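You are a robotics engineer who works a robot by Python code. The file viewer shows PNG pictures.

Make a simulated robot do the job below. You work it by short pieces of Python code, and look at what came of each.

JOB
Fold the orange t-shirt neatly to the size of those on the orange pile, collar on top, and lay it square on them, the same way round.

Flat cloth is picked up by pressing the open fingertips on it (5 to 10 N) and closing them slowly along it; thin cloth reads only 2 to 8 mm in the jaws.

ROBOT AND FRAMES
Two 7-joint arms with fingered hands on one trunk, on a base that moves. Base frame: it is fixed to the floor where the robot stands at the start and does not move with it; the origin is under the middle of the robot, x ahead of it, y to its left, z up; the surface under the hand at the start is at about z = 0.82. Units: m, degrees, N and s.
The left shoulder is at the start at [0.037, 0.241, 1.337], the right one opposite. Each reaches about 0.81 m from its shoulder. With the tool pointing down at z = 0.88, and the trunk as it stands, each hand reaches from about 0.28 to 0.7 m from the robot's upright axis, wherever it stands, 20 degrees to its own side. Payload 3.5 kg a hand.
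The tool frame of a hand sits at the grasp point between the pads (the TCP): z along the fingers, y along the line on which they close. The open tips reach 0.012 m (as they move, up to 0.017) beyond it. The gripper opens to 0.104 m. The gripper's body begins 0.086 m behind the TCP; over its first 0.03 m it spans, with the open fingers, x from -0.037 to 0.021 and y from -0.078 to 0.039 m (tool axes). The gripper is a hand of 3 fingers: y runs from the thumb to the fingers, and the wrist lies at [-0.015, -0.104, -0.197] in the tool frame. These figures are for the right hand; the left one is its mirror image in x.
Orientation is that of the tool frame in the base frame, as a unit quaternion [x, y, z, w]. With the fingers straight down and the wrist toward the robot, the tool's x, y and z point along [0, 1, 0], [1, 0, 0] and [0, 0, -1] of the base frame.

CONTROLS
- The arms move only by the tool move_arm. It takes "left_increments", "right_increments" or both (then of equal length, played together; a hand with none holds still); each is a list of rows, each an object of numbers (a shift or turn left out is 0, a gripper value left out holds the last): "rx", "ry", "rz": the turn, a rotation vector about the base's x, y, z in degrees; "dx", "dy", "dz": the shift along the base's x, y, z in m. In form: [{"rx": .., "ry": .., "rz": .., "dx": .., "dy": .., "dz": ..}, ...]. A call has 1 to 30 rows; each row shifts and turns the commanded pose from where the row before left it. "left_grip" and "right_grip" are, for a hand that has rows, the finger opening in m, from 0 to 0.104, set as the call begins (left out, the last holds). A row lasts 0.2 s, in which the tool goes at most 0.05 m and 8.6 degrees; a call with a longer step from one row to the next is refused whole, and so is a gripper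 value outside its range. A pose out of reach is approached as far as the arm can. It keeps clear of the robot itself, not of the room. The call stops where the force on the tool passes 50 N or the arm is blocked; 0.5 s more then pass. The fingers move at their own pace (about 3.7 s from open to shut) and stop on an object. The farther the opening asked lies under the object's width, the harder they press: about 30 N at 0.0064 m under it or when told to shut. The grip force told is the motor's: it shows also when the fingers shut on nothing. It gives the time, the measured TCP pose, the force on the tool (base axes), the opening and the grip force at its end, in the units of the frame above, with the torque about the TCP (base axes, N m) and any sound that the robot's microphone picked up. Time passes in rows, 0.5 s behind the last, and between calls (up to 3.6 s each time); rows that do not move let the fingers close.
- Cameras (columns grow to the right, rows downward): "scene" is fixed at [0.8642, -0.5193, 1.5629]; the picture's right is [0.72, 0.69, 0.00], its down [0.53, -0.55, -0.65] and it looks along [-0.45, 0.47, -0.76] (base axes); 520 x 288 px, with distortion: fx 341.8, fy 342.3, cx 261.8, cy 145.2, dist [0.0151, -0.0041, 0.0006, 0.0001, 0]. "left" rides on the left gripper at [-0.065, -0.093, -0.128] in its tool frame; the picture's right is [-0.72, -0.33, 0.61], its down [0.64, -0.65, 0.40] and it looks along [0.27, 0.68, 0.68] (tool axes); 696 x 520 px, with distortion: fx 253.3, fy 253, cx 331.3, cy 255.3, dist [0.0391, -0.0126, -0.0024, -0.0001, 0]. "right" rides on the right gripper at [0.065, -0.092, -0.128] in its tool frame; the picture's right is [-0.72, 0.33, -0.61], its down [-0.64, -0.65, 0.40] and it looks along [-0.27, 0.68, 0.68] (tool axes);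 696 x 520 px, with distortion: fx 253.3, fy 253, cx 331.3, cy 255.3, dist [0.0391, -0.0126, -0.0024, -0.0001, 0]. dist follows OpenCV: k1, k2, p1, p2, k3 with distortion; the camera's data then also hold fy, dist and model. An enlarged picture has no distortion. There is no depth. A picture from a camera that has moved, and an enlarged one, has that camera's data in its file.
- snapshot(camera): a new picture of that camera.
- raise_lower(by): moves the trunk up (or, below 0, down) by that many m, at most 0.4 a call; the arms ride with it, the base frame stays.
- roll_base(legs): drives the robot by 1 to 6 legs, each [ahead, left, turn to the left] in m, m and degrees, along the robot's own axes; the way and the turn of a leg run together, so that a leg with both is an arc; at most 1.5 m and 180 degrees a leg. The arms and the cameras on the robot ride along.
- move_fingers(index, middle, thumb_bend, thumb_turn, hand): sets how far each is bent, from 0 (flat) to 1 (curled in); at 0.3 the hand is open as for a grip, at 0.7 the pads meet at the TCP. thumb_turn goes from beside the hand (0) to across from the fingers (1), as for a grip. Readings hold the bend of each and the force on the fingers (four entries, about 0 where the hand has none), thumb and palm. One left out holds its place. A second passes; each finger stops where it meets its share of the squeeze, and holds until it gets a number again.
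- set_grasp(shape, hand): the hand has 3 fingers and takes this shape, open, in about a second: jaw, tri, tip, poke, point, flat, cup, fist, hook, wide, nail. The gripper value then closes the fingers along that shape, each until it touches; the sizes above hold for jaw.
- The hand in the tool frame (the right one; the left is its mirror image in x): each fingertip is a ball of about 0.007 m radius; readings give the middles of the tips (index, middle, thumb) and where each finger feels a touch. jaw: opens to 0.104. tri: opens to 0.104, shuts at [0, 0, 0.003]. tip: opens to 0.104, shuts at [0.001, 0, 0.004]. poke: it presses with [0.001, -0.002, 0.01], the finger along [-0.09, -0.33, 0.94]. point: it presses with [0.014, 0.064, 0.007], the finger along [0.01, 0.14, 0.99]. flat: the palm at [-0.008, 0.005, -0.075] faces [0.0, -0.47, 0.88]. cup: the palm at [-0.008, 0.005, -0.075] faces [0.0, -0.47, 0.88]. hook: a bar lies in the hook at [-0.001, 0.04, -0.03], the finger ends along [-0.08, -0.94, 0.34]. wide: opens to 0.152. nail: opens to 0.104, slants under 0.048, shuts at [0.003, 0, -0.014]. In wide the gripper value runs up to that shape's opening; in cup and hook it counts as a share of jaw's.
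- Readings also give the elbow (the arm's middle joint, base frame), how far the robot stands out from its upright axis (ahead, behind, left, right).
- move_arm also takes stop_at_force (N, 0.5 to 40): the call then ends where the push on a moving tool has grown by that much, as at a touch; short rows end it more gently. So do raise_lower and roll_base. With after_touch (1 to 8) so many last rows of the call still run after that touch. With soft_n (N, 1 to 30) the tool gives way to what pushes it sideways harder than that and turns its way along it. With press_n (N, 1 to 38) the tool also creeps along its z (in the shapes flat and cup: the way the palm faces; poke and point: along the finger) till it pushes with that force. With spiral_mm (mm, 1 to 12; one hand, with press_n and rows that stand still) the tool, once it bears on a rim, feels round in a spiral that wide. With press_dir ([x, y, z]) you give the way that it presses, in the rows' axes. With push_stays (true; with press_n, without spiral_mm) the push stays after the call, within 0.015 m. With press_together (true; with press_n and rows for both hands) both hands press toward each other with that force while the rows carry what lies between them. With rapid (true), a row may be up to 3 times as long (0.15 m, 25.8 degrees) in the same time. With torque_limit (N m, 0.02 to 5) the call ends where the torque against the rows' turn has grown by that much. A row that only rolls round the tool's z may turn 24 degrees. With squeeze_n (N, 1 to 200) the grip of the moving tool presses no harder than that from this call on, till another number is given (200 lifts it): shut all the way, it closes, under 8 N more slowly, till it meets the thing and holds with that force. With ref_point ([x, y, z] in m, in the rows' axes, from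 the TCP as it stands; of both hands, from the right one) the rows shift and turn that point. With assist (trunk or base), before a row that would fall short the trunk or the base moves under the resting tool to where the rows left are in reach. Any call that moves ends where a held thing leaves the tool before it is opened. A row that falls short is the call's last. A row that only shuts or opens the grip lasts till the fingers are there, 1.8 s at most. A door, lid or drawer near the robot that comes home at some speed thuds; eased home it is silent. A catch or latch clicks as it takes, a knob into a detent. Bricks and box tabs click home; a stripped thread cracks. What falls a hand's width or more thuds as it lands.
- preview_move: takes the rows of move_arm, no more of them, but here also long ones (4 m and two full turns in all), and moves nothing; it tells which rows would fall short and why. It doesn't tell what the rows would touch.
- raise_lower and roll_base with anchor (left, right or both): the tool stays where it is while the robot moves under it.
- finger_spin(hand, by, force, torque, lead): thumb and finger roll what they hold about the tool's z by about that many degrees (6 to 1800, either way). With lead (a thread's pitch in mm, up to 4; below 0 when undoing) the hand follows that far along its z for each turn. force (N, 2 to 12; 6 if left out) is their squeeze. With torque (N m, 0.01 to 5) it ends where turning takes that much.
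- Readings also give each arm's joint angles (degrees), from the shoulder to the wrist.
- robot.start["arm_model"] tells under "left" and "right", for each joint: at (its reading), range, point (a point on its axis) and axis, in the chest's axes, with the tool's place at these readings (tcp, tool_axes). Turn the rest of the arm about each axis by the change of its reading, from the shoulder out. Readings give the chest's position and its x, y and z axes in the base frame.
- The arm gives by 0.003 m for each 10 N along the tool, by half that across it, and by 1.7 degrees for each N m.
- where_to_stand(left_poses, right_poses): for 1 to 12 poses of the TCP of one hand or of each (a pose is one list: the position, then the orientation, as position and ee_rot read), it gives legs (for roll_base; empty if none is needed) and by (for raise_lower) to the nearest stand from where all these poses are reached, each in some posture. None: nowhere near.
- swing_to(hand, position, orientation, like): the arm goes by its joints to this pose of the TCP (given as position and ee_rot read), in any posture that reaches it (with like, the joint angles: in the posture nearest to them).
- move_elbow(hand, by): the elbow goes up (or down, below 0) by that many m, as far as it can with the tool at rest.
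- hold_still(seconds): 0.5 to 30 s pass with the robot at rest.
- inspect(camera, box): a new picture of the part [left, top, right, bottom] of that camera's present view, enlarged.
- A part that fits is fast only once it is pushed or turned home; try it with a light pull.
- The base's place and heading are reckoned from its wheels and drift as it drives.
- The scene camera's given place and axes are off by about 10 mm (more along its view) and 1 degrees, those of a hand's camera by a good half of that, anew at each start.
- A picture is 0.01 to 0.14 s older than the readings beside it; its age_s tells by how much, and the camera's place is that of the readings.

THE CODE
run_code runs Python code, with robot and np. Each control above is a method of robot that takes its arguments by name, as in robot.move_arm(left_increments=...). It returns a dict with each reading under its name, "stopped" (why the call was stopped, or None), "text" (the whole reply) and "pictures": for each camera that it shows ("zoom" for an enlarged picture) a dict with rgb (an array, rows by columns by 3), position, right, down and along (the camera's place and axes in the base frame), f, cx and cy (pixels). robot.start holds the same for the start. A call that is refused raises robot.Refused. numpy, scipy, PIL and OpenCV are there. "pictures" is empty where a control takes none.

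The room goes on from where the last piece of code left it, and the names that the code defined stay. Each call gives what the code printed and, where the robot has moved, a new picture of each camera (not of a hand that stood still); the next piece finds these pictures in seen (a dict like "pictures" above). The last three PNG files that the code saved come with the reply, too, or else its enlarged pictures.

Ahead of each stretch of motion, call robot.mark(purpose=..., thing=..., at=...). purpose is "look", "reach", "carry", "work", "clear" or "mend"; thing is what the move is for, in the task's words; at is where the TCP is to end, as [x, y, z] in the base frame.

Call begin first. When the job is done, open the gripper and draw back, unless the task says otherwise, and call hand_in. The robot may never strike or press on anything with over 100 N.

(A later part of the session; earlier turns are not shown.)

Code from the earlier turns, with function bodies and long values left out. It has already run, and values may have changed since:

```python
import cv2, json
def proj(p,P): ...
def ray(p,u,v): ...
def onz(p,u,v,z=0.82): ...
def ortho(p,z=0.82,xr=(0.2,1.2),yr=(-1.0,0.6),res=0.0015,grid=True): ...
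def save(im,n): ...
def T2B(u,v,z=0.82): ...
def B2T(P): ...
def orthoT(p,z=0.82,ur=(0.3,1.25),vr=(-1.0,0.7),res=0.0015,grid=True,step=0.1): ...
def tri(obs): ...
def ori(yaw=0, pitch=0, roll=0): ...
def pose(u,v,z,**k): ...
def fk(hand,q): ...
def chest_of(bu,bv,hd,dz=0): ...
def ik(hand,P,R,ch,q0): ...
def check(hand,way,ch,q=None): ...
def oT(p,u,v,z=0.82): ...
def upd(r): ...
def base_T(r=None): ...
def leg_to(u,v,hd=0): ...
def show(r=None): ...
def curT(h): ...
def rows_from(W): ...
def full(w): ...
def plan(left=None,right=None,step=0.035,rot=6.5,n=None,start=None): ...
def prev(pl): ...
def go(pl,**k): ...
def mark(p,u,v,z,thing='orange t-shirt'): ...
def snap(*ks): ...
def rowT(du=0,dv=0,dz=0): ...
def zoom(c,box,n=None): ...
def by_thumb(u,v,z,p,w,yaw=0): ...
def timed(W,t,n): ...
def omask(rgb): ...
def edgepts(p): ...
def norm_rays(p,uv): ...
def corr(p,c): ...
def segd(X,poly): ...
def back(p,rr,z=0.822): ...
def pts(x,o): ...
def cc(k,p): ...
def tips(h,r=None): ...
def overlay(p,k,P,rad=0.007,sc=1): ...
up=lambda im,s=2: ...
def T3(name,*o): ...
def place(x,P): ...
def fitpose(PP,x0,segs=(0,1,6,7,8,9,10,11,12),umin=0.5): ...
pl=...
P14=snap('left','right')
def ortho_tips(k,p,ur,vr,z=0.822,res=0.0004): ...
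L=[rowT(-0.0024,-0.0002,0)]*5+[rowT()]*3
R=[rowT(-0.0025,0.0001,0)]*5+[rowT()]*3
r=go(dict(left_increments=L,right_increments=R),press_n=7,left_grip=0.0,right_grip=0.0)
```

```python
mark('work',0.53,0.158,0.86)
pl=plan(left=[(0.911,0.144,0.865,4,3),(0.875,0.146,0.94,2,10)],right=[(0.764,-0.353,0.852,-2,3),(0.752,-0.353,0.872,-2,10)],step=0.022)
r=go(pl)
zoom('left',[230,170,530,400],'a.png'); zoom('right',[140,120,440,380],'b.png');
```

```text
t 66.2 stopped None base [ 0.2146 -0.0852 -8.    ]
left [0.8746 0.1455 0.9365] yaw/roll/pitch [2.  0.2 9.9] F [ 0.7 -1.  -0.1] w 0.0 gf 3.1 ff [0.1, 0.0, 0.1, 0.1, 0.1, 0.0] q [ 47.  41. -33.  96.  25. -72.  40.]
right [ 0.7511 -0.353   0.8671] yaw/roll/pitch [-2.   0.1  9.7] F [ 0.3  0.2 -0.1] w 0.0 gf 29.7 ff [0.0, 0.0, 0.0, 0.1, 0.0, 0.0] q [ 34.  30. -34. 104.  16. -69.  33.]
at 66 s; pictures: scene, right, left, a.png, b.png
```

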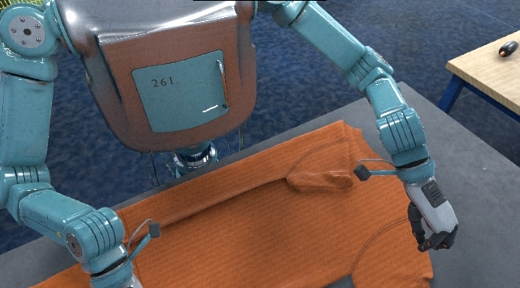

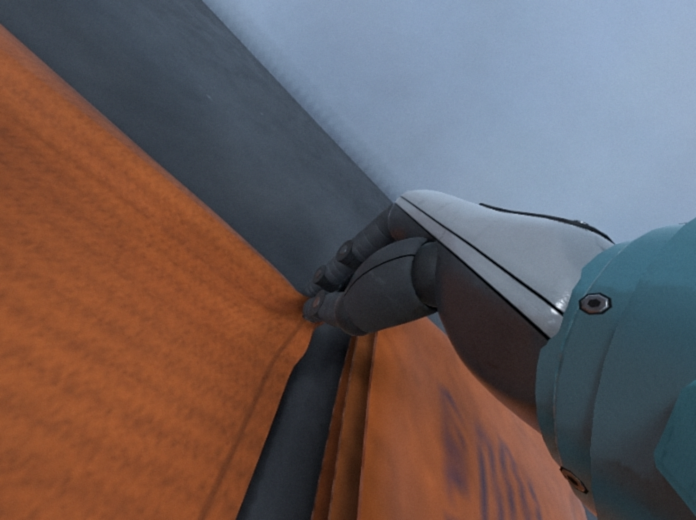

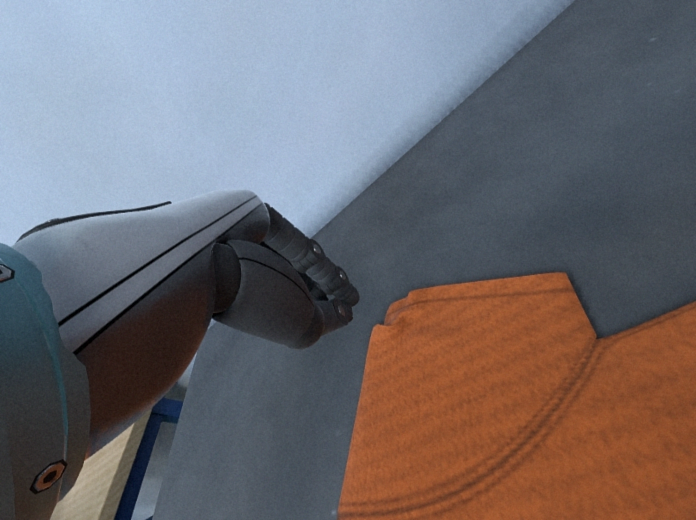

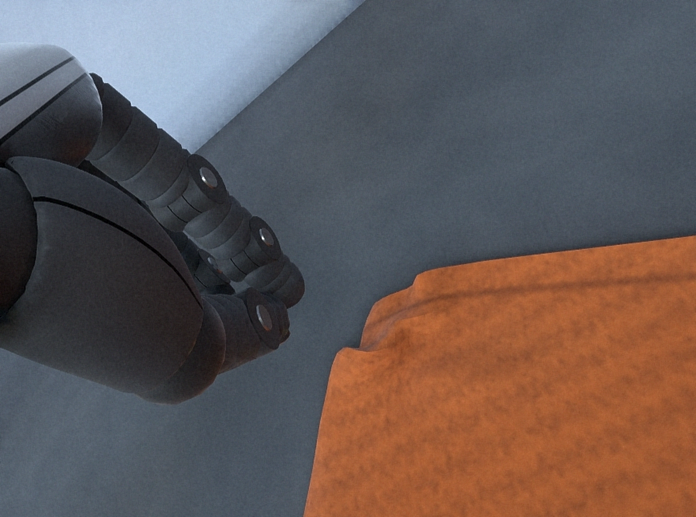

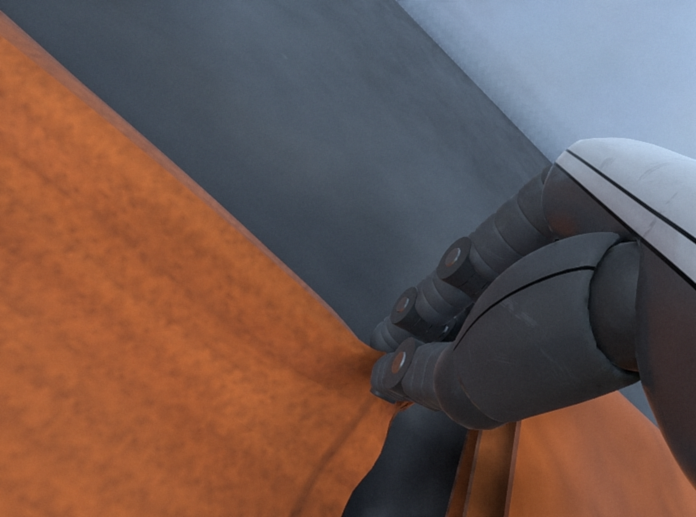

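```python
print(r['left_fingertips'],r['left_bend'],r['right_fingertips'])
P15=snap('left','scene')
save(orthoT(cc('left',P15['left']),z=0.824,ur=(0.76,1.0),vr=(-0.02,0.3),res=0.0004,step=0.05),'a.png')
zoom('left',[340,260,460,370],'b.png'); zoom('scene',[390,220,470,288],'c.png');
```

```text
[[-0.0067, 0.004, 0.0038], [0.012, 0.0008, 0.003], [0.0012, -0.0015, 0.0017]] [0.7, 0.71, 0.73, 1.0] [[0.0068, 0.0047, 0.0053], [-0.0116, 0.0, 0.0041], [0.0009, -0.0057, 0.0033]]
at 66 s; pictures: a.png, b.png, c.png
```

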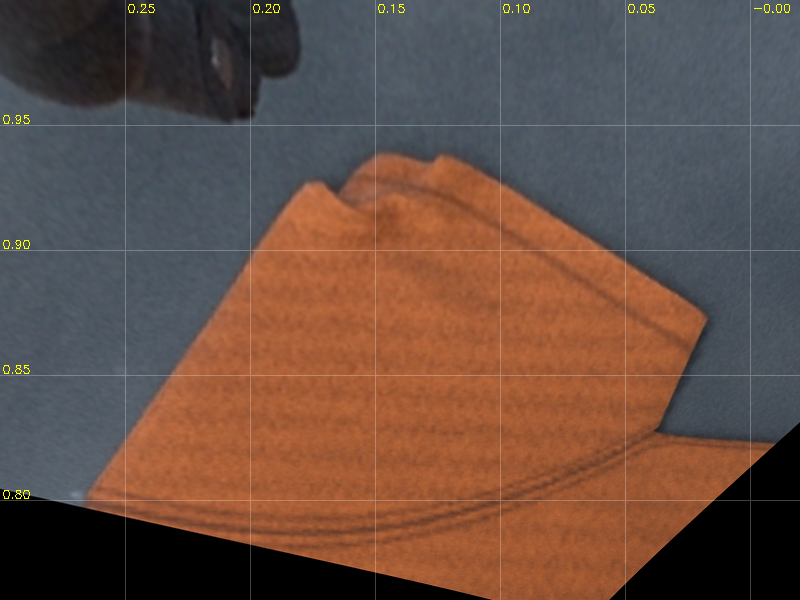

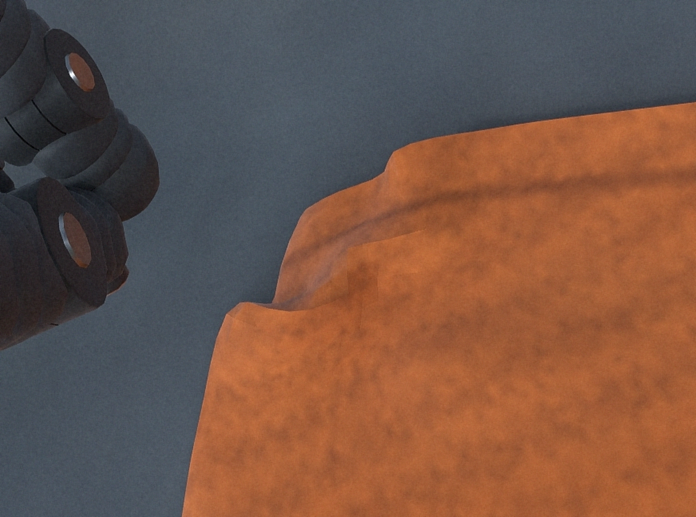

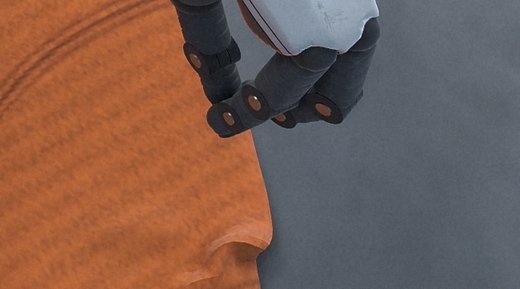

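```python
mark('mend',0.912,0.143,0.834)
pl=plan(left=[(0.905,0.143,0.885,2,4),(0.912,0.143,0.848,2,2.5)],step=0.016)
r=go(pl,left_grip=0.03)
r=go(dict(left_increments=[rowT(0,0,-0.006),rowT(0,0,-0.002)]+[rowT()]*4),press_n=6)
print(np.round(B2T(tips('left')),4))
zoom('left',[270,220,450,380],'a.png');
```

```text
t 68.5 stopped None base [ 0.2146 -0.0852 -8.    ]
left [0.9121 0.1434 0.8479] yaw/roll/pitch [ 2.  -0.1  2.2] F [ 0.1 -0.5  0.6] w 0.0306 gf 0.1 ff [0.0, 0.0, 0.0, 0.0, 0.1, 0.1] q [ 52.  31. -37.  69.  27. -61.  31.]
right [ 0.7512 -0.353   0.8671] yaw/roll/pitch [-2.   0.1  9.7] F [ 0.4  0.5 -0.1] w 0.0 gf 30.1 ff [0.1, 0.1, 0.0, 0.1, 0.0, 0.0] q [ 34.  30. -34. 104.  16. -69.  33.]
t 70.0 stopped None base [ 0.2146 -0.0852 -8.    ]
left [0.9125 0.1427 0.8339] yaw/roll/pitch [ 1.9 -0.   2.3] F [-1.3  0.4  7.5] w 0.0294 gf 0.1 ff [0.0, 0.0, 0.0, 0.1, 0.0, 0.1] q [ 52.  30. -37.  66.  26. -59.  31.]
right [ 0.7506 -0.3532  0.8671] yaw/roll/pitch [-2.   0.1  9.7] F [ 0.1  0.  -0.1] w 0.0 gf 30.1 ff [0.0, 0.1, 0.0, 0.0, 0.1, 0.0] q [ 34.  30. -34. 104.  16. -69.  33.]
[[0.9355 0.1379 0.8305]
 [0.9343 0.154  0.8309]
 [0.8901 0.1427 0.8302]]
at 70 s; pictures: scene, left, a.png
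```

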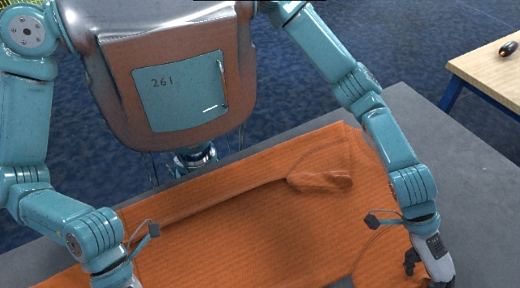

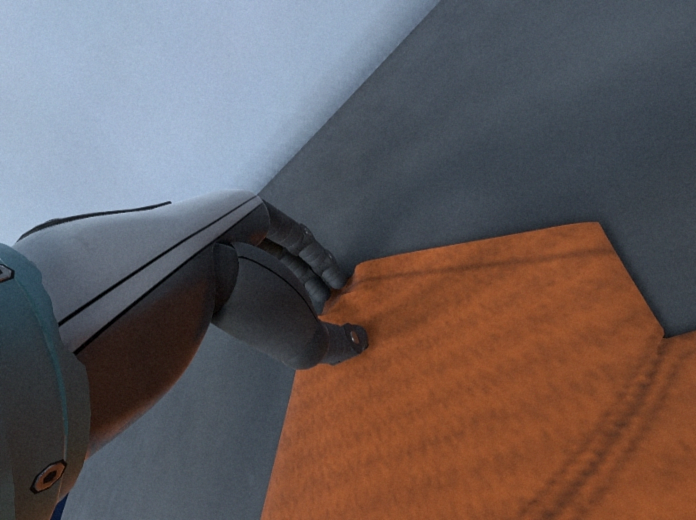

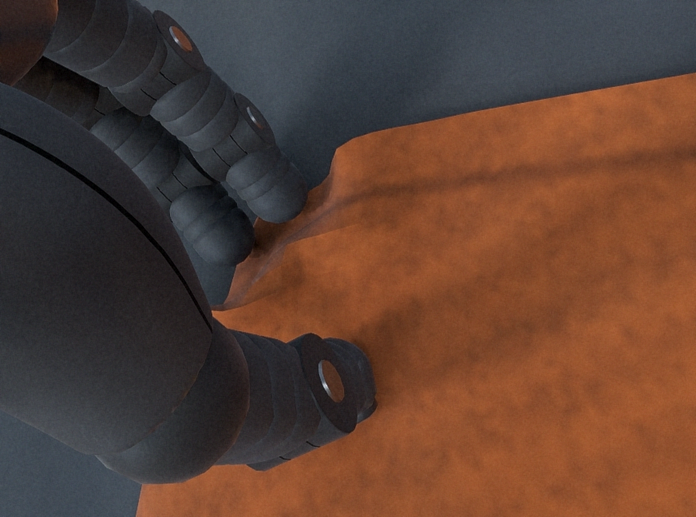

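```python
r=go(dict(left_increments=[rowT(-0.0012,0,0)]*5+[rowT()]*3),press_n=6,left_grip=0.0,squeeze_n=16)
print(r['left_fingertips'])
zoom('left',[270,220,450,380],'a.png');
r=go(plan(left=[(0.899,0.144,0.868,2,5)],step=0.015))
print(r['left_fingertips'],r['right_fingertips'])
zoom('left',[270,220,450,380],'b.png');
```

```text
t 72.1 stopped None base [ 0.2146 -0.0852 -8.    ]
left [0.9068 0.1428 0.8339] yaw/roll/pitch [ 1.9 -0.1  2.5] F [ 0.7 -1.   5.5] w 0.0 gf 15.8 ff [0.0, 0.1, 0.0, 0.1, 0.0, 0.1] q [ 50.  31. -37.  69.  26. -60.  32.]
right [ 0.7507 -0.3532  0.8673] yaw/roll/pitch [-2.   0.1  9.7] F [ 0.1  0.2 -0.1] w 0.0 gf 30.0 ff [0.0, 0.1, 0.0, 0.0, 0.0, 0.0] q [ 34.  30. -34. 104.  16. -69.  33.]
[[-0.0083, 0.003, 0.0045], [0.0102, 0.0034, 0.004], [0.0009, -0.0105, 0.0046]]
t 74.4 stopped None base [ 0.2146 -0.0852 -8.    ]
left [0.8976 0.1444 0.8645] yaw/roll/pitch [2.1 0.1 4.7] F [ 0.2 -0.2 -0.4] w 0.0 gf 15.7 ff [0.0, 0.0, 0.1, 0.0, 0.1, 0.0] q [ 48.  34. -35.  78.  25. -64.  35.]
right [ 0.7511 -0.3529  0.8674] yaw/roll/pitch [-2.   0.1  9.7] F [ 0.1  0.1 -0.2] w 0.0 gf 30.1 ff [0.0, 0.0, 0.0, 0.0, 0.0, 0.0] q [ 34.  30. -34. 104.  16. -69.  33.]
[[-0.003, 0.0041, 0.0036], [0.0098, 0.0032, 0.0044], [0.002, -0.01, 0.0031]] [[0.0068, 0.0047, 0.0053], [-0.0116, 0.0, 0.0041], [0.0009, -0.0057, 0.0033]]
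at 75 s; pictures: scene, left, a.png, b.png
```

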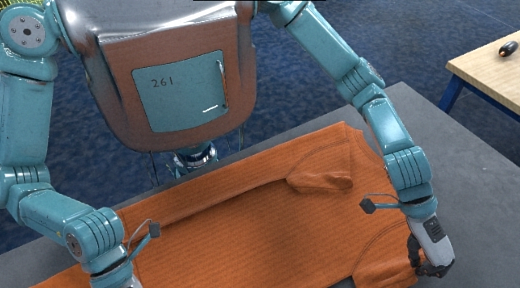

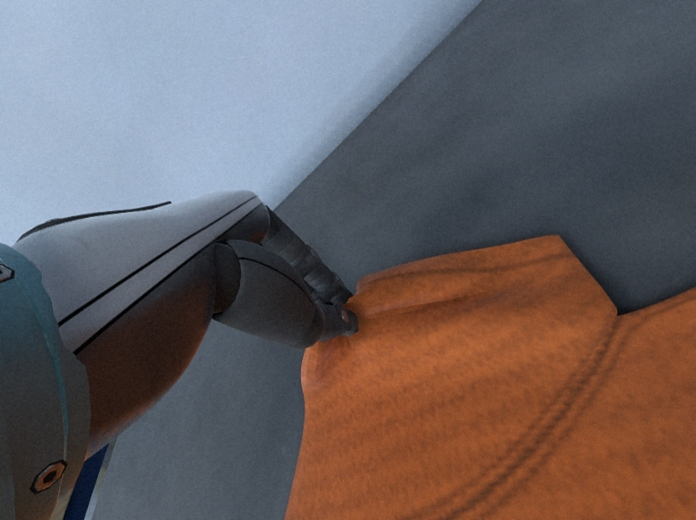

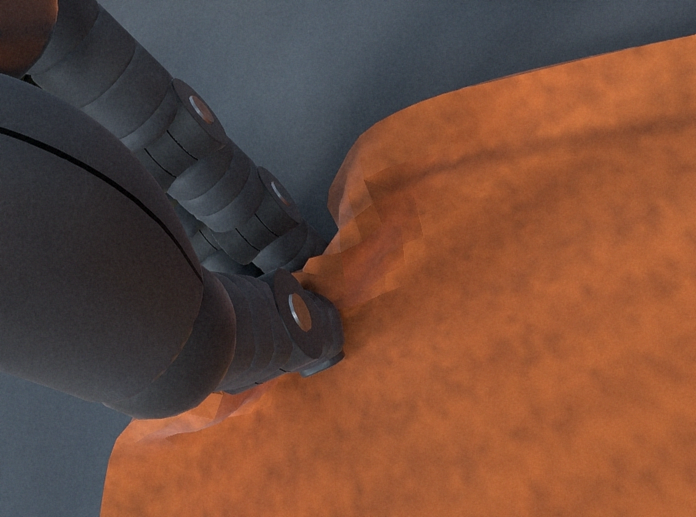

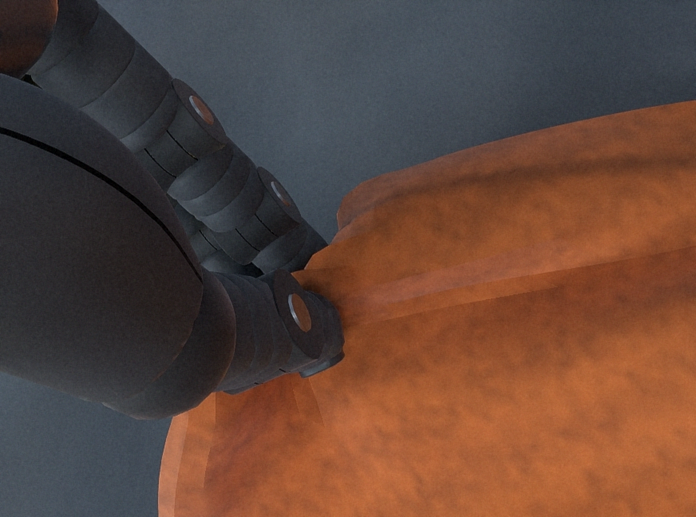

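```python
L=[(0.865,0.146,0.92,0,14),(0.80,0.149,0.968,-4,22),(0.72,0.152,0.985,-8,28),(0.63,0.155,0.962,-14,32),(0.57,0.157,0.905,-18,34),(0.552,0.158,0.868,-20,35)]
R=[(0.738,-0.355,0.878,-2,16),(0.72,-0.355,0.885,-2,24),(0.70,-0.355,0.887,-2,30),(0.675,-0.353,0.882,-2,35),(0.655,-0.351,0.868,-2,38),(0.642,-0.35,0.854,-2,38)]
pl=plan(left=L,right=R,step=0.028); prev(pl)
```

```text
17 rows; left hand would fall short: row 10, 11, 12, 13, 14 (row 10: joint 4 at its end (1 is at the shoulder); short by 0.02 m and 1.0 degrees; another posture of the arm reaches the last pose; with assist the robot looks for a place from which the rows are in reach)
left fingertips at the last pose, as now bent (base frame): [[0.577, -0.006, 0.867], [0.584, 0.005, 0.866], [0.571, 0.005, 0.859]]
right fingertips at the last pose, as now bent (base frame): [[0.53, -0.509, 0.853], [0.519, -0.526, 0.851], [0.518, -0.512, 0.848]]
at 75 s; pictures: scene
```

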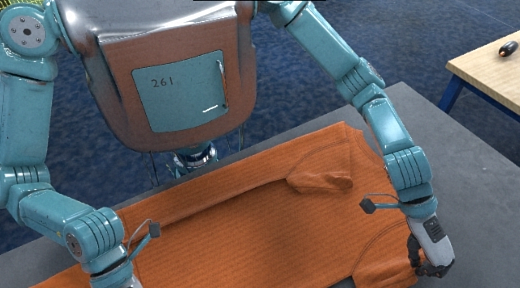

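```python
pl=plan(left=[(0.868,0.146,0.918,0,14),(0.812,0.151,0.968,-4,24)],right=[(0.748,-0.355,0.876,-2,17),(0.744,-0.356,0.884,-2,27)],step=0.028); prev(pl)
r=go(pl)
b=base_T(); lg=leg_to(b[0]-0.075,b[1],b[2]); print(lg)
r=upd(robot.roll_base(legs=[lg])); show()
zoom('scene',[200,130,460,288],'a.png');
```

```text
6 rows; every row is in reach
left fingertips at the last pose, as now bent (base frame): [[0.826, -0.083, 0.966], [0.83, -0.071, 0.965], [0.816, -0.074, 0.96]]
right fingertips at the last pose, as now bent (base frame): [[0.626, -0.543, 0.882], [0.615, -0.559, 0.88], [0.614, -0.545, 0.879]]
t 76.1 stopped None base [ 0.2146 -0.0852 -8.    ]
left [0.812  0.151  0.9682] yaw/roll/pitch [-3.6 -0.1 24. ] F [ 0.5 -2.6 -0.4] w 0.0 gf 16.6 ff [0.0, 0.0, 0.1, 0.1, 0.0, 0.1] q [ 28.  54. -25. 120.  17. -63.  49.]
right [ 0.7439 -0.3559  0.884 ] yaw/roll/pitch [-2.2 -0.  27.1] F [-0.1  0.1  0.6] w 0.0 gf 30.4 ff [0.0, 0.1, 0.1, 0.0, 0.0, 0.1] q [ 22.  32. -30. 113.  -2. -53.  41.]
[-0.07428767939694204, -0.010392468843641926, 0.0]
t 77.9 stopped None base [ 0.1422 -0.0862 -8.    ]
left [0.7387 0.1509 0.9673] yaw/roll/pitch [-3.6 -0.1 23.9] F [ 0.4 -3.   0. ] w 0.0 gf 16.3 ff [0.0, 0.0, 0.0, 0.0, 0.1, 0.1] q [ 28.  53. -25. 120.  17. -63.  49.]
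right [ 0.671  -0.3562  0.8837] yaw/roll/pitch [-2.1 -0.2 27. ] F [-0.   0.1  0.4] w 0.0 gf 29.7 ff [0.0, 0.1, 0.0, 0.0, 0.0, 0.0] q [ 22.  32. -30. 113.  -2. -53.  40.]
at 79 s; pictures: scene, right, left, a.png
```

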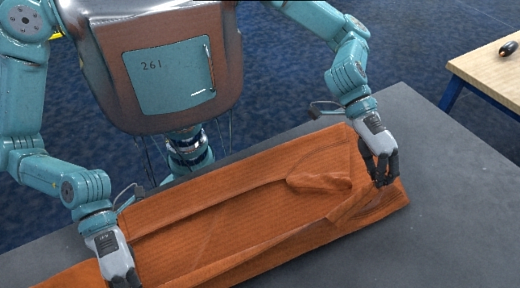

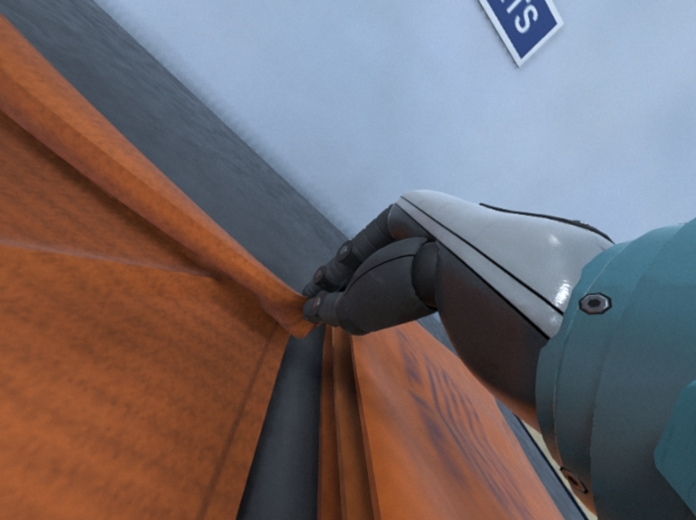

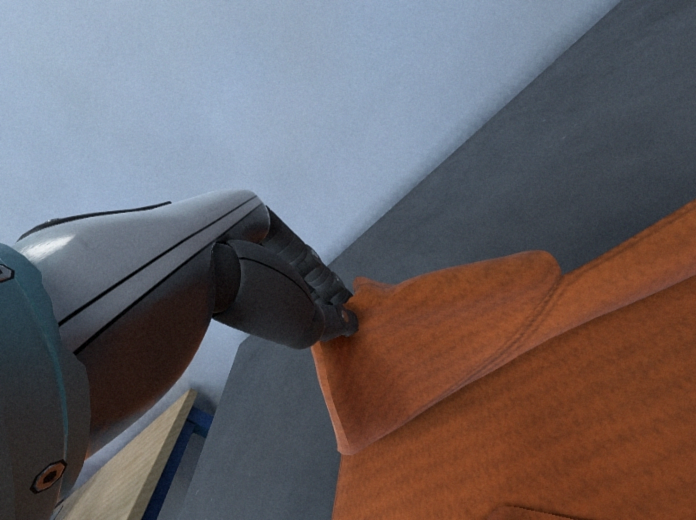

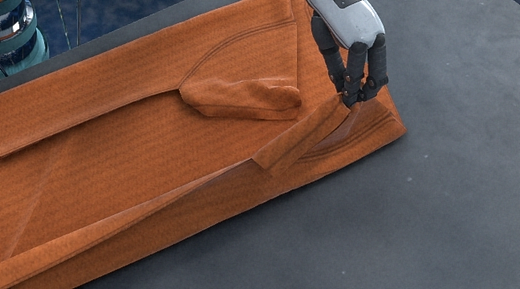

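```python
P16=snap()
save(orthoT(cc('scene',P16['scene']),z=0.826,ur=(0.35,0.95),vr=(-0.45,0.4),res=0.0008,step=0.05),'a.png')
zs5=zoom('scene',[300,170,420,250]); save(up(zs5['rgb']),'b.png')
save(orthoT(cc('right',P16['right']),z=0.824,ur=(0.5,0.85),vr=(-0.45,0.0),res=0.0006,step=0.05),'c.png')
```

```text
at 79 s; pictures: a.png, b.png, c.png
```

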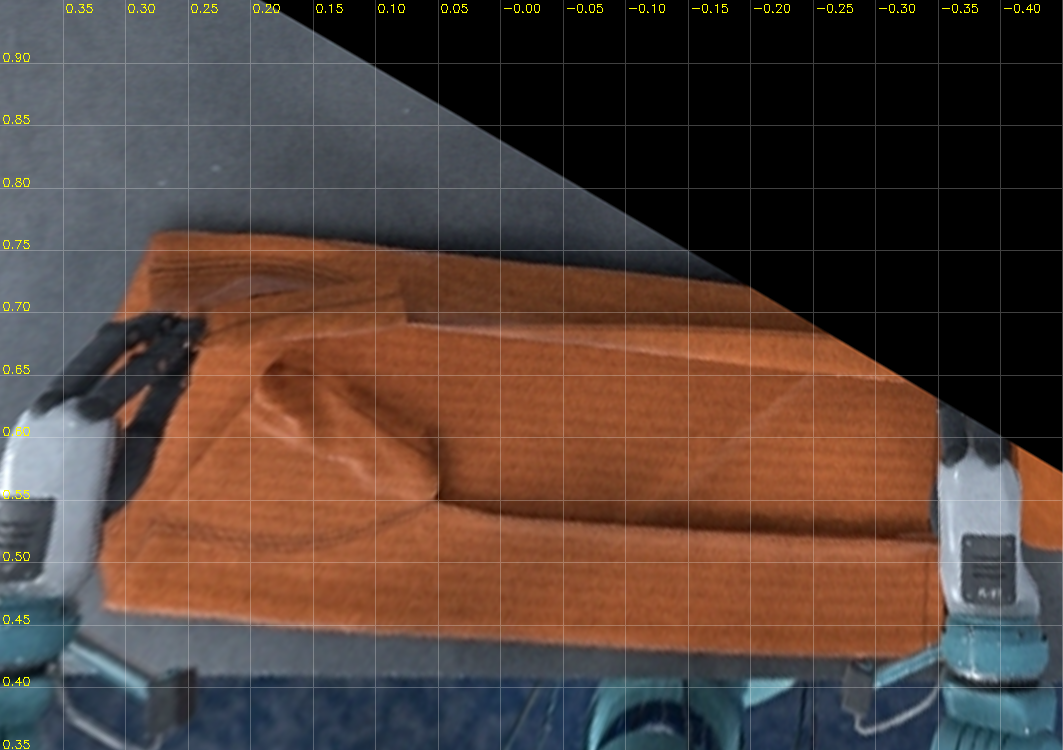

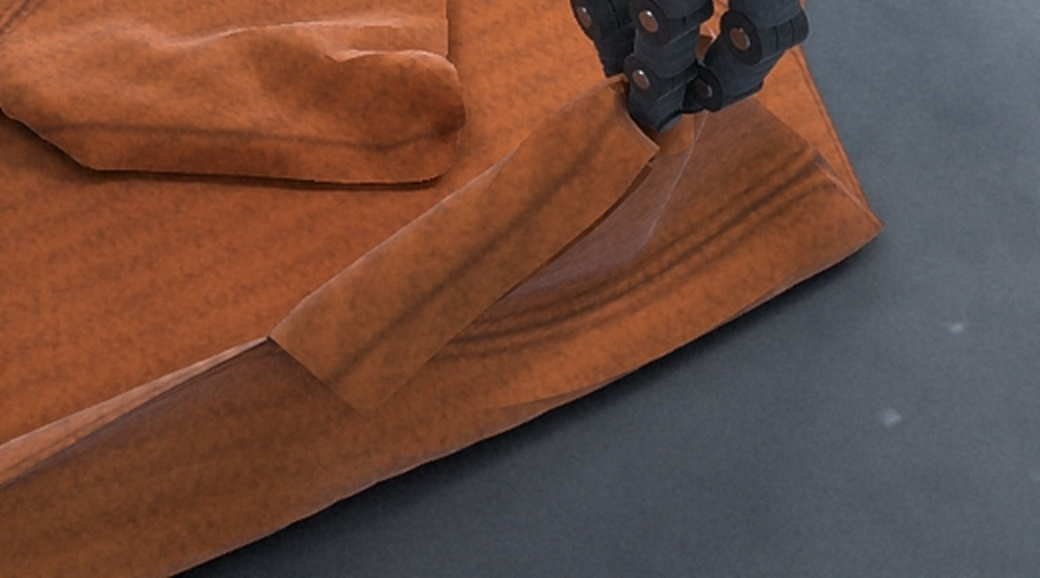

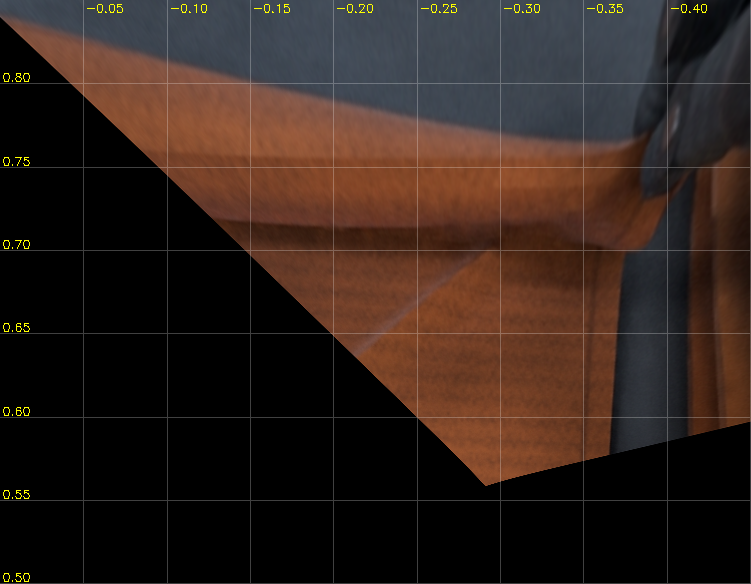

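```python
mark('work',0.640,-0.355,0.849)
pl=plan(left=[(0.715,0.151,0.972,-4,25),(0.695,0.151,0.968,-4,25)],right=[(0.652,-0.356,0.87,-2,34),(0.640,-0.356,0.849,-2,39)],step=0.014,rot=4); prev(pl)
r=go(pl)
P17=snap()
save(orthoT(cc('scene',P17['scene']),z=0.826,ur=(0.35,0.95),vr=(-0.45,0.4),res=0.0008,step=0.05),'a.png')
zoom('right',[100,120,400,400],'b.png');
```

```text
5 rows; every row is in reach
left fingertips at the last pose, as now bent (base frame): [[0.713, -0.051, 0.966], [0.717, -0.038, 0.966], [0.703, -0.042, 0.96]]
right fingertips at the last pose, as now bent (base frame): [[0.526, -0.514, 0.849], [0.516, -0.531, 0.847], [0.514, -0.518, 0.843]]
t 80.6 stopped None base [ 0.1418 -0.0861 -8.1   ]
left [0.6944 0.1509 0.9684] yaw/roll/pitch [-4.1 -0.1 25.2] F [ 0.9 -3.4 -0.6] w 0.0 gf 15.9 ff [0.0, 0.0, 0.0, 0.1, 0.1, 0.0] q [ 19.  58. -21. 130.  13. -64.  55.]
right [ 0.6398 -0.3556  0.8496] yaw/roll/pitch [-1.9 -0.  39.1] F [0.1 0.  1.3] w 0.0 gf 30.1 ff [0.0, 0.1, 0.0, 0.0, 0.1, 0.1] q [  4.  26. -23. 112. -25. -31.  49.]
at 81 s; pictures: scene, right, left, a.png, b.png
```

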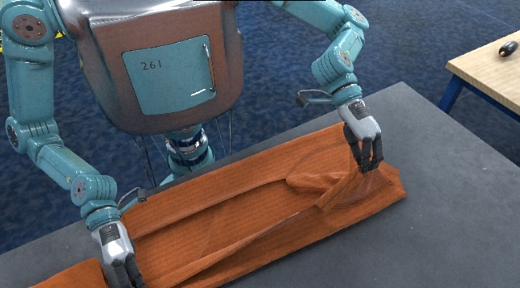

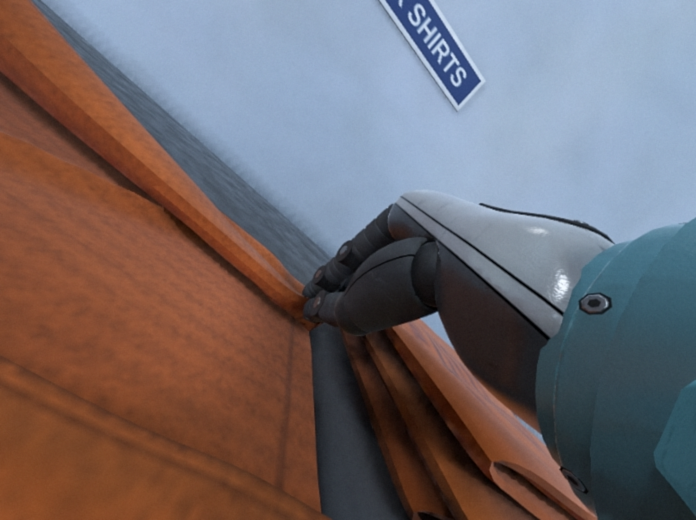

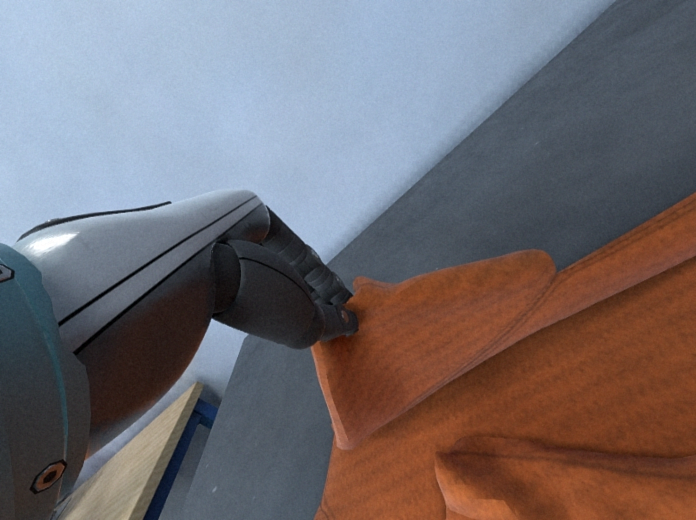

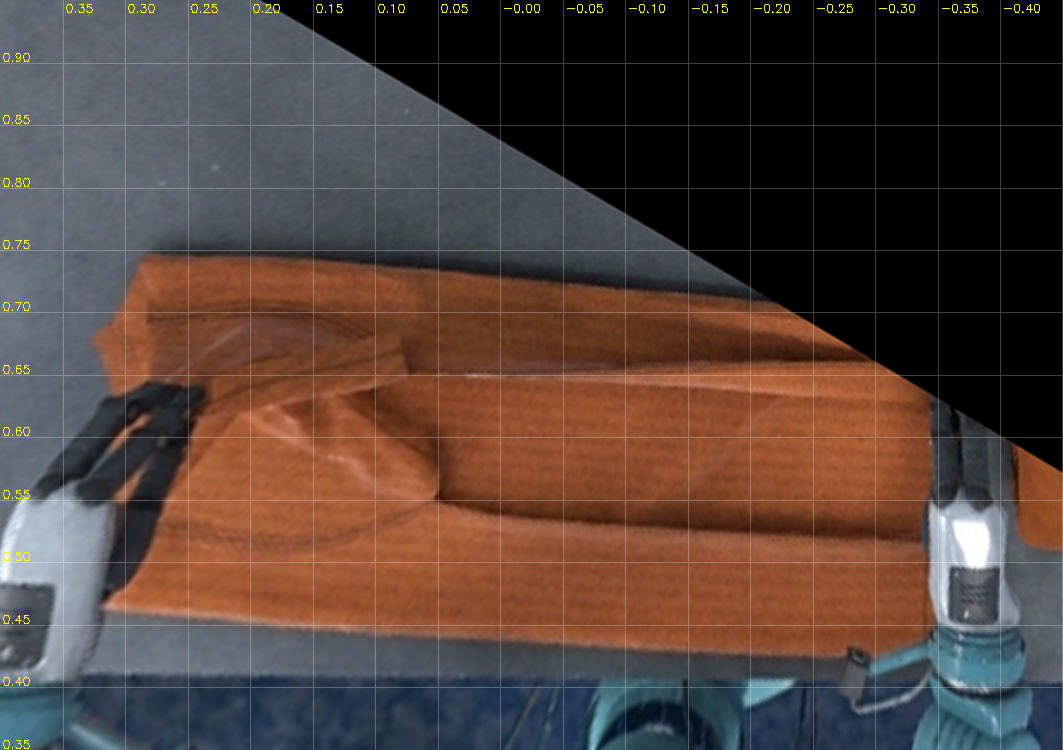

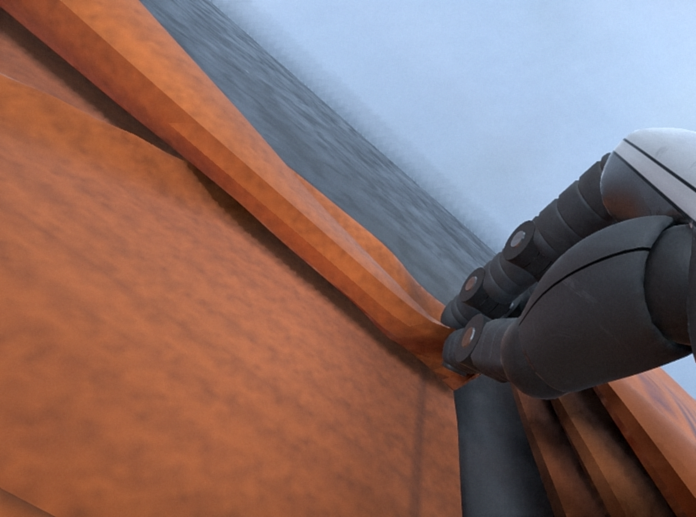

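```python
mark('clear',0.585,-0.345,0.885)
W={'right':np.array([curT('right'),full((0.638,-0.356,0.851,-2,39)),full((0.612,-0.355,0.854,-2,39)),full((0.585,-0.345,0.885,0,30))])}
pl=timed(W,[0,3,6,9],9); prev(pl)
r=go(pl,right_grip=0.018)
P18=snap()
save(orthoT(cc('scene',P18['scene']),z=0.826,ur=(0.35,0.95),vr=(-0.45,0.4),res=0.0008,step=0.05),'a.png')
zoom('right',[60,100,400,400],'b.png');
```

```text
9 rows; every row is in reach
right fingertips at the last pose, as now bent (base frame): [[0.475, -0.489, 0.883], [0.467, -0.506, 0.881], [0.463, -0.492, 0.879]]
t 83.5 stopped None base [ 0.1418 -0.0861 -8.1   ]
left [0.6944 0.1509 0.9682] yaw/roll/pitch [-4.1 -0.1 25. ] F [ 1.  -3.2 -0.6] w 0.0 gf 15.7 ff [0.0, 0.0, 0.1, 0.1, 0.1, 0.0] q [ 19.  58. -21. 130.  13. -64.  55.]
right [ 0.5846 -0.3458  0.8844] yaw/roll/pitch [-0.3  0.1 30. ] F [-0.1 -0.5  0.4] w 0.0177 gf 0.0 ff [0.1, 0.0, 0.0, 0.0, 0.0, 0.1] q [  3.  36. -26. 129. -11. -51.  45.]
at 84 s; pictures: scene, right, a.png, b.png
```

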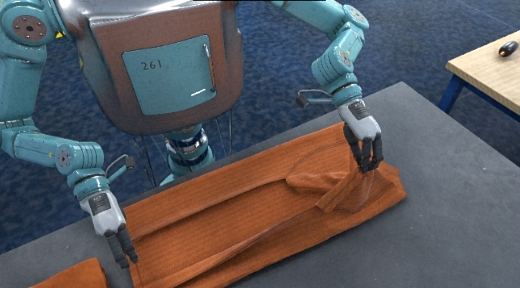

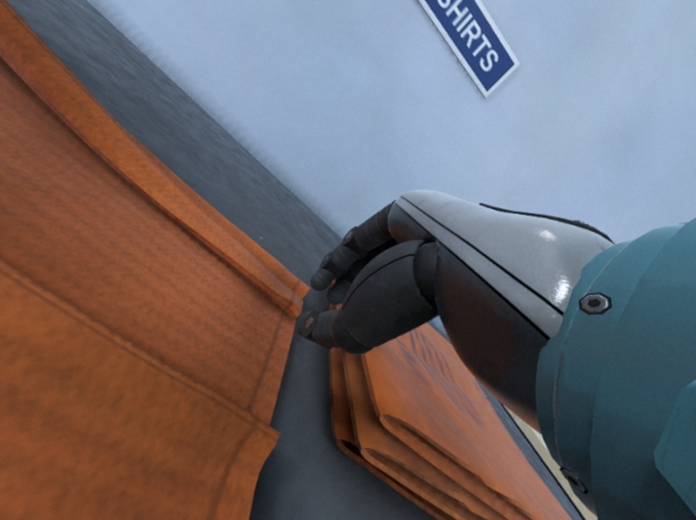

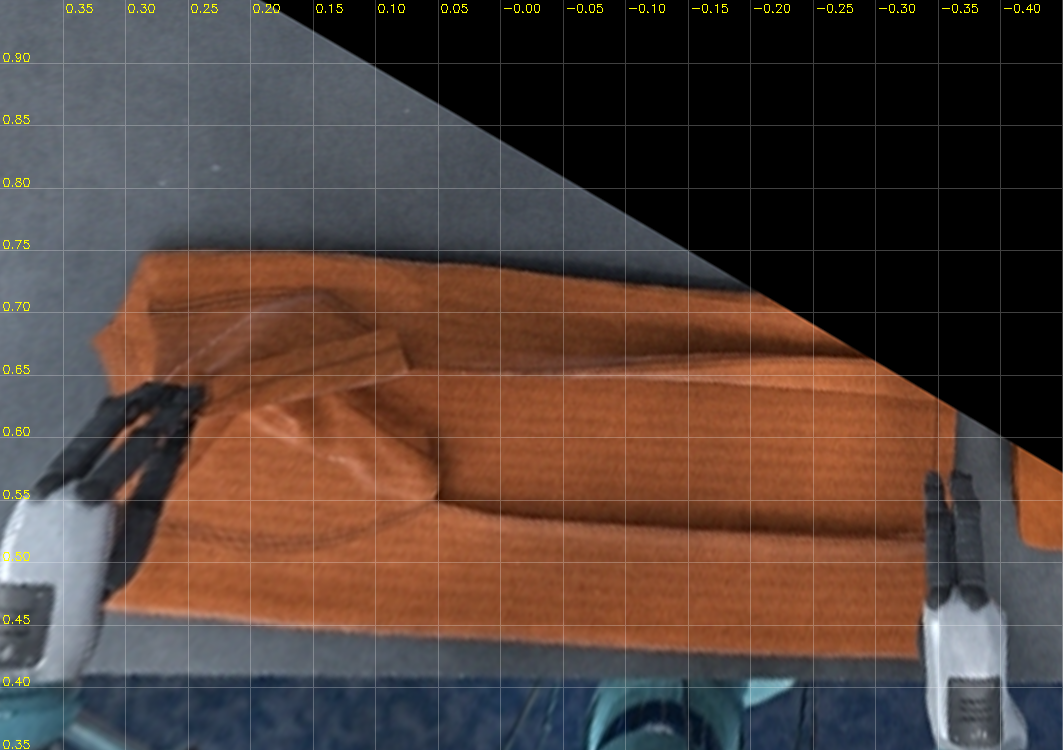

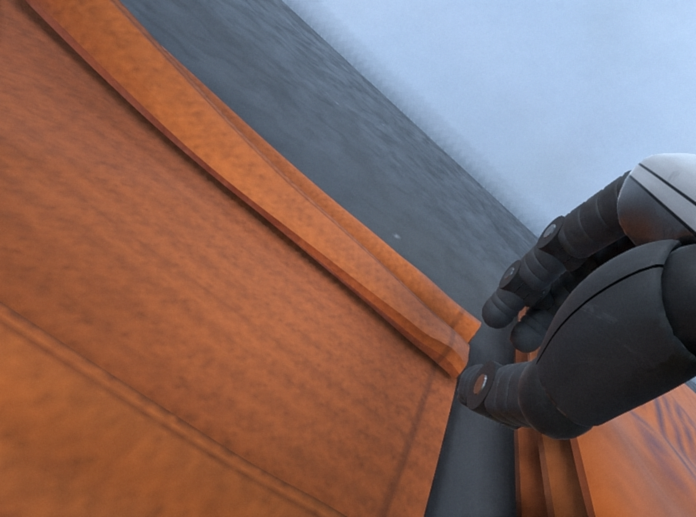

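```python
zs6=zoom('scene',[295,165,395,228]); save(up(zs6['rgb']),'a.png')
pl=plan(right=[(0.66,-0.20,0.94,30,18),(0.725,-0.03,0.945,60,10)],step=0.035); prev(pl)
mark('reach',0.73,0.045,0.89,thing='sleeve of the orange t-shirt')
if 'every row' in robot.preview_move(**pl)['text']:
    r=go(pl,right_grip=0.035)
    P19=snap()
    zr6=zoom('right',[150,100,420,400],'b.png')
```

```text
12 rows; every row is in reach
right fingertips at the last pose, as now bent (base frame): [[0.697, -0.213, 0.944], [0.708, -0.225, 0.944], [0.677, -0.24, 0.94]]
t 86.5 stopped None base [ 0.1418 -0.0861 -8.1   ]
left [0.6944 0.1508 0.9683] yaw/roll/pitch [-4.1 -0.1 25. ] F [ 0.6 -2.8 -0.7] w 0.0 gf 15.7 ff [0.0, 0.0, 0.1, 0.1, 0.0, 0.1] q [ 19.  58. -21. 130.  13. -64.  55.]
right [ 0.7243 -0.0294  0.9452] yaw/roll/pitch [60.   0.2 10. ] F [ 0.2 -0.3  0. ] w 0.0338 gf 0.0 ff [0.1, 0.1, 0.0, 0.0, 0.1, 0.0] q [ 70.  -4. -58.  59.  64. -57. -20.]
at 87 s; pictures: scene, right, a.png, b.png
```

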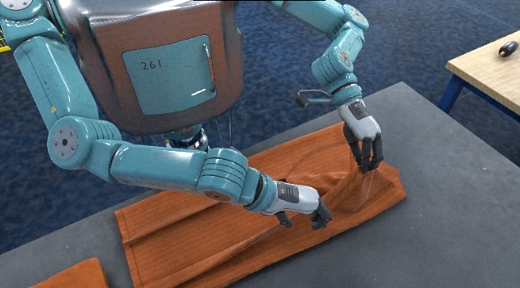

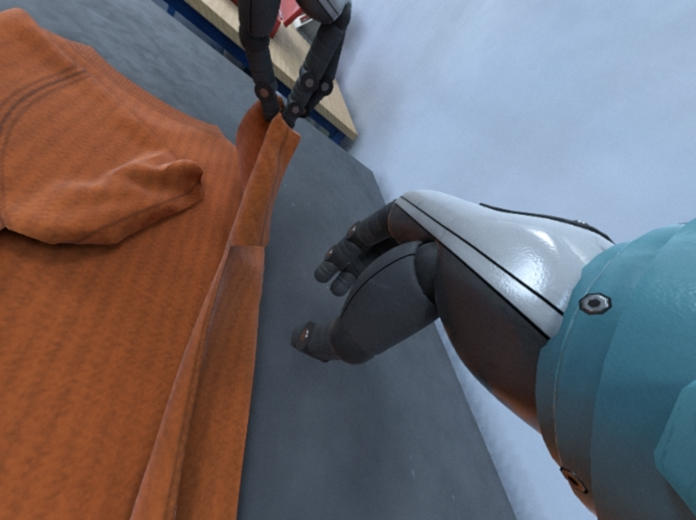

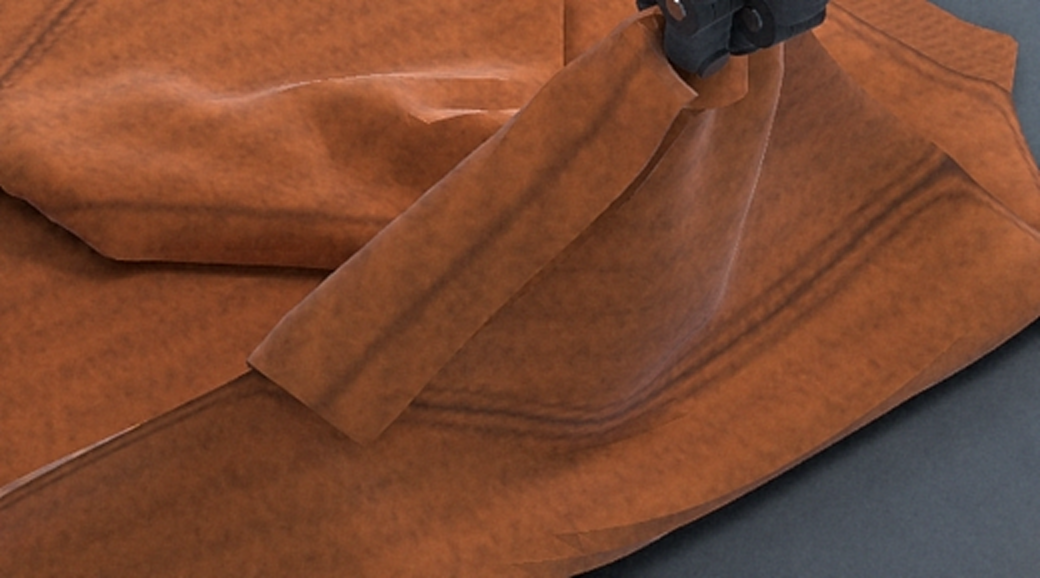

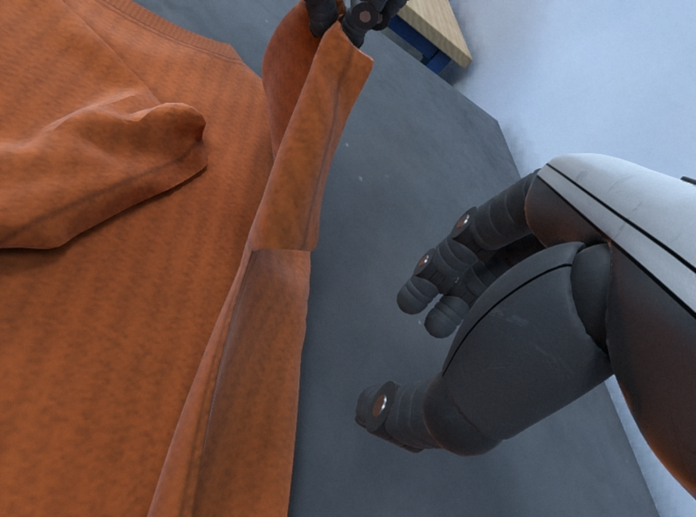

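```python
zr7=zoom('right',[205,195,295,285],'a.png')
T3('corner',('right',zr6,315,250),('scene',zs6,365/2,446/2))
T3('crease',('right',zr6,247,248),('scene',zs6,249/2,362/2))
T3('hem edge top',('right',zr6,373,61),('scene',zs6,697/2,93/2))
T3('crease top',('right',zr6,338,22),('scene',zs6,655/2,8/2));
```

```text
corner [0.7166 0.0516 0.8931] [[np.float64(-0.2), np.float64(-2.9)], [np.float64(-1.5), np.float64(2.9)]]
crease [0.6815 0.0444 0.8867] [[np.float64(-0.3), np.float64(-3.4)], [np.float64(-1.6), np.float64(3.1)]]
hem edge top [0.713  0.1364 0.9675] [[np.float64(-1.0), np.float64(-5.8)], [np.float64(-0.6), np.float64(6.5)]]
crease top [0.6893 0.1443 0.9699] [[np.float64(-0.7), np.float64(-3.2)], [np.float64(-0.0), np.float64(3.3)]]
at 87 s; pictures: a.png
```

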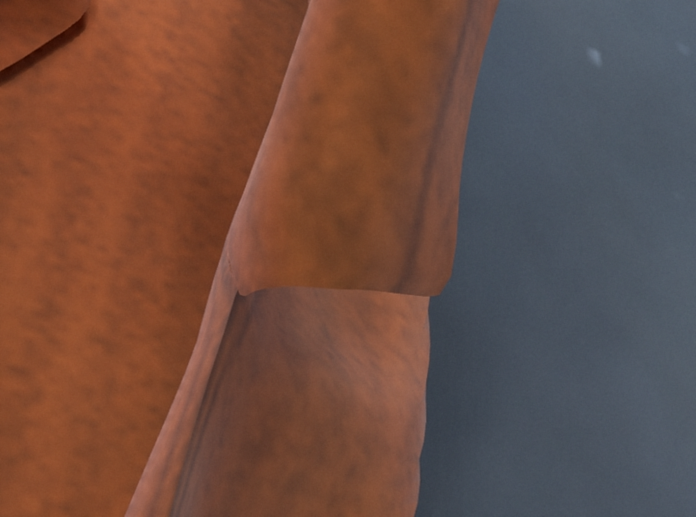

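```python
for yaw in (-4,-10,-16):
    pl=plan(left=[(0.66,0.153,0.962,(yaw-4)/2,32),(0.625,0.155,0.94,yaw,40)],step=0.02,rot=5); t=robot.preview_move(**pl)['text']; print(yaw,t.split('\n')[0])
    if 'every row' in t: break
if 'every row' in t:
    mark('work',0.625,0.155,0.94)
    r=go(pl)
    zs6=zoom('scene',[285,150,385,213]); save(up(zs6['rgb']),'a.png')
    zr6=zoom('right',[70,60,370,330],'b.png')
```

```text
-4 every row is in reach
t 88.0 stopped None base [ 0.1418 -0.0861 -8.1   ]
left [0.6247 0.1557 0.9396] yaw/roll/pitch [-3.8  0.1 39.9] F [ 1.  -5.1 -0.3] w 0.0 gf 15.8 ff [0.0, 0.0, 0.0, 0.1, 0.1, 0.0] q [-17.  54. -10. 139. -28. -49.  73.]
right [ 0.7242 -0.0296  0.9452] yaw/roll/pitch [60.   0.2 10. ] F [-0.1  0.3  0.4] w 0.0338 gf 0.0 ff [0.0, 0.0, 0.0, 0.0, 0.1, 0.0] q [ 70.  -3. -58.  60.  64. -57. -20.]
at 89 s; pictures: scene, left, a.png, b.png
```

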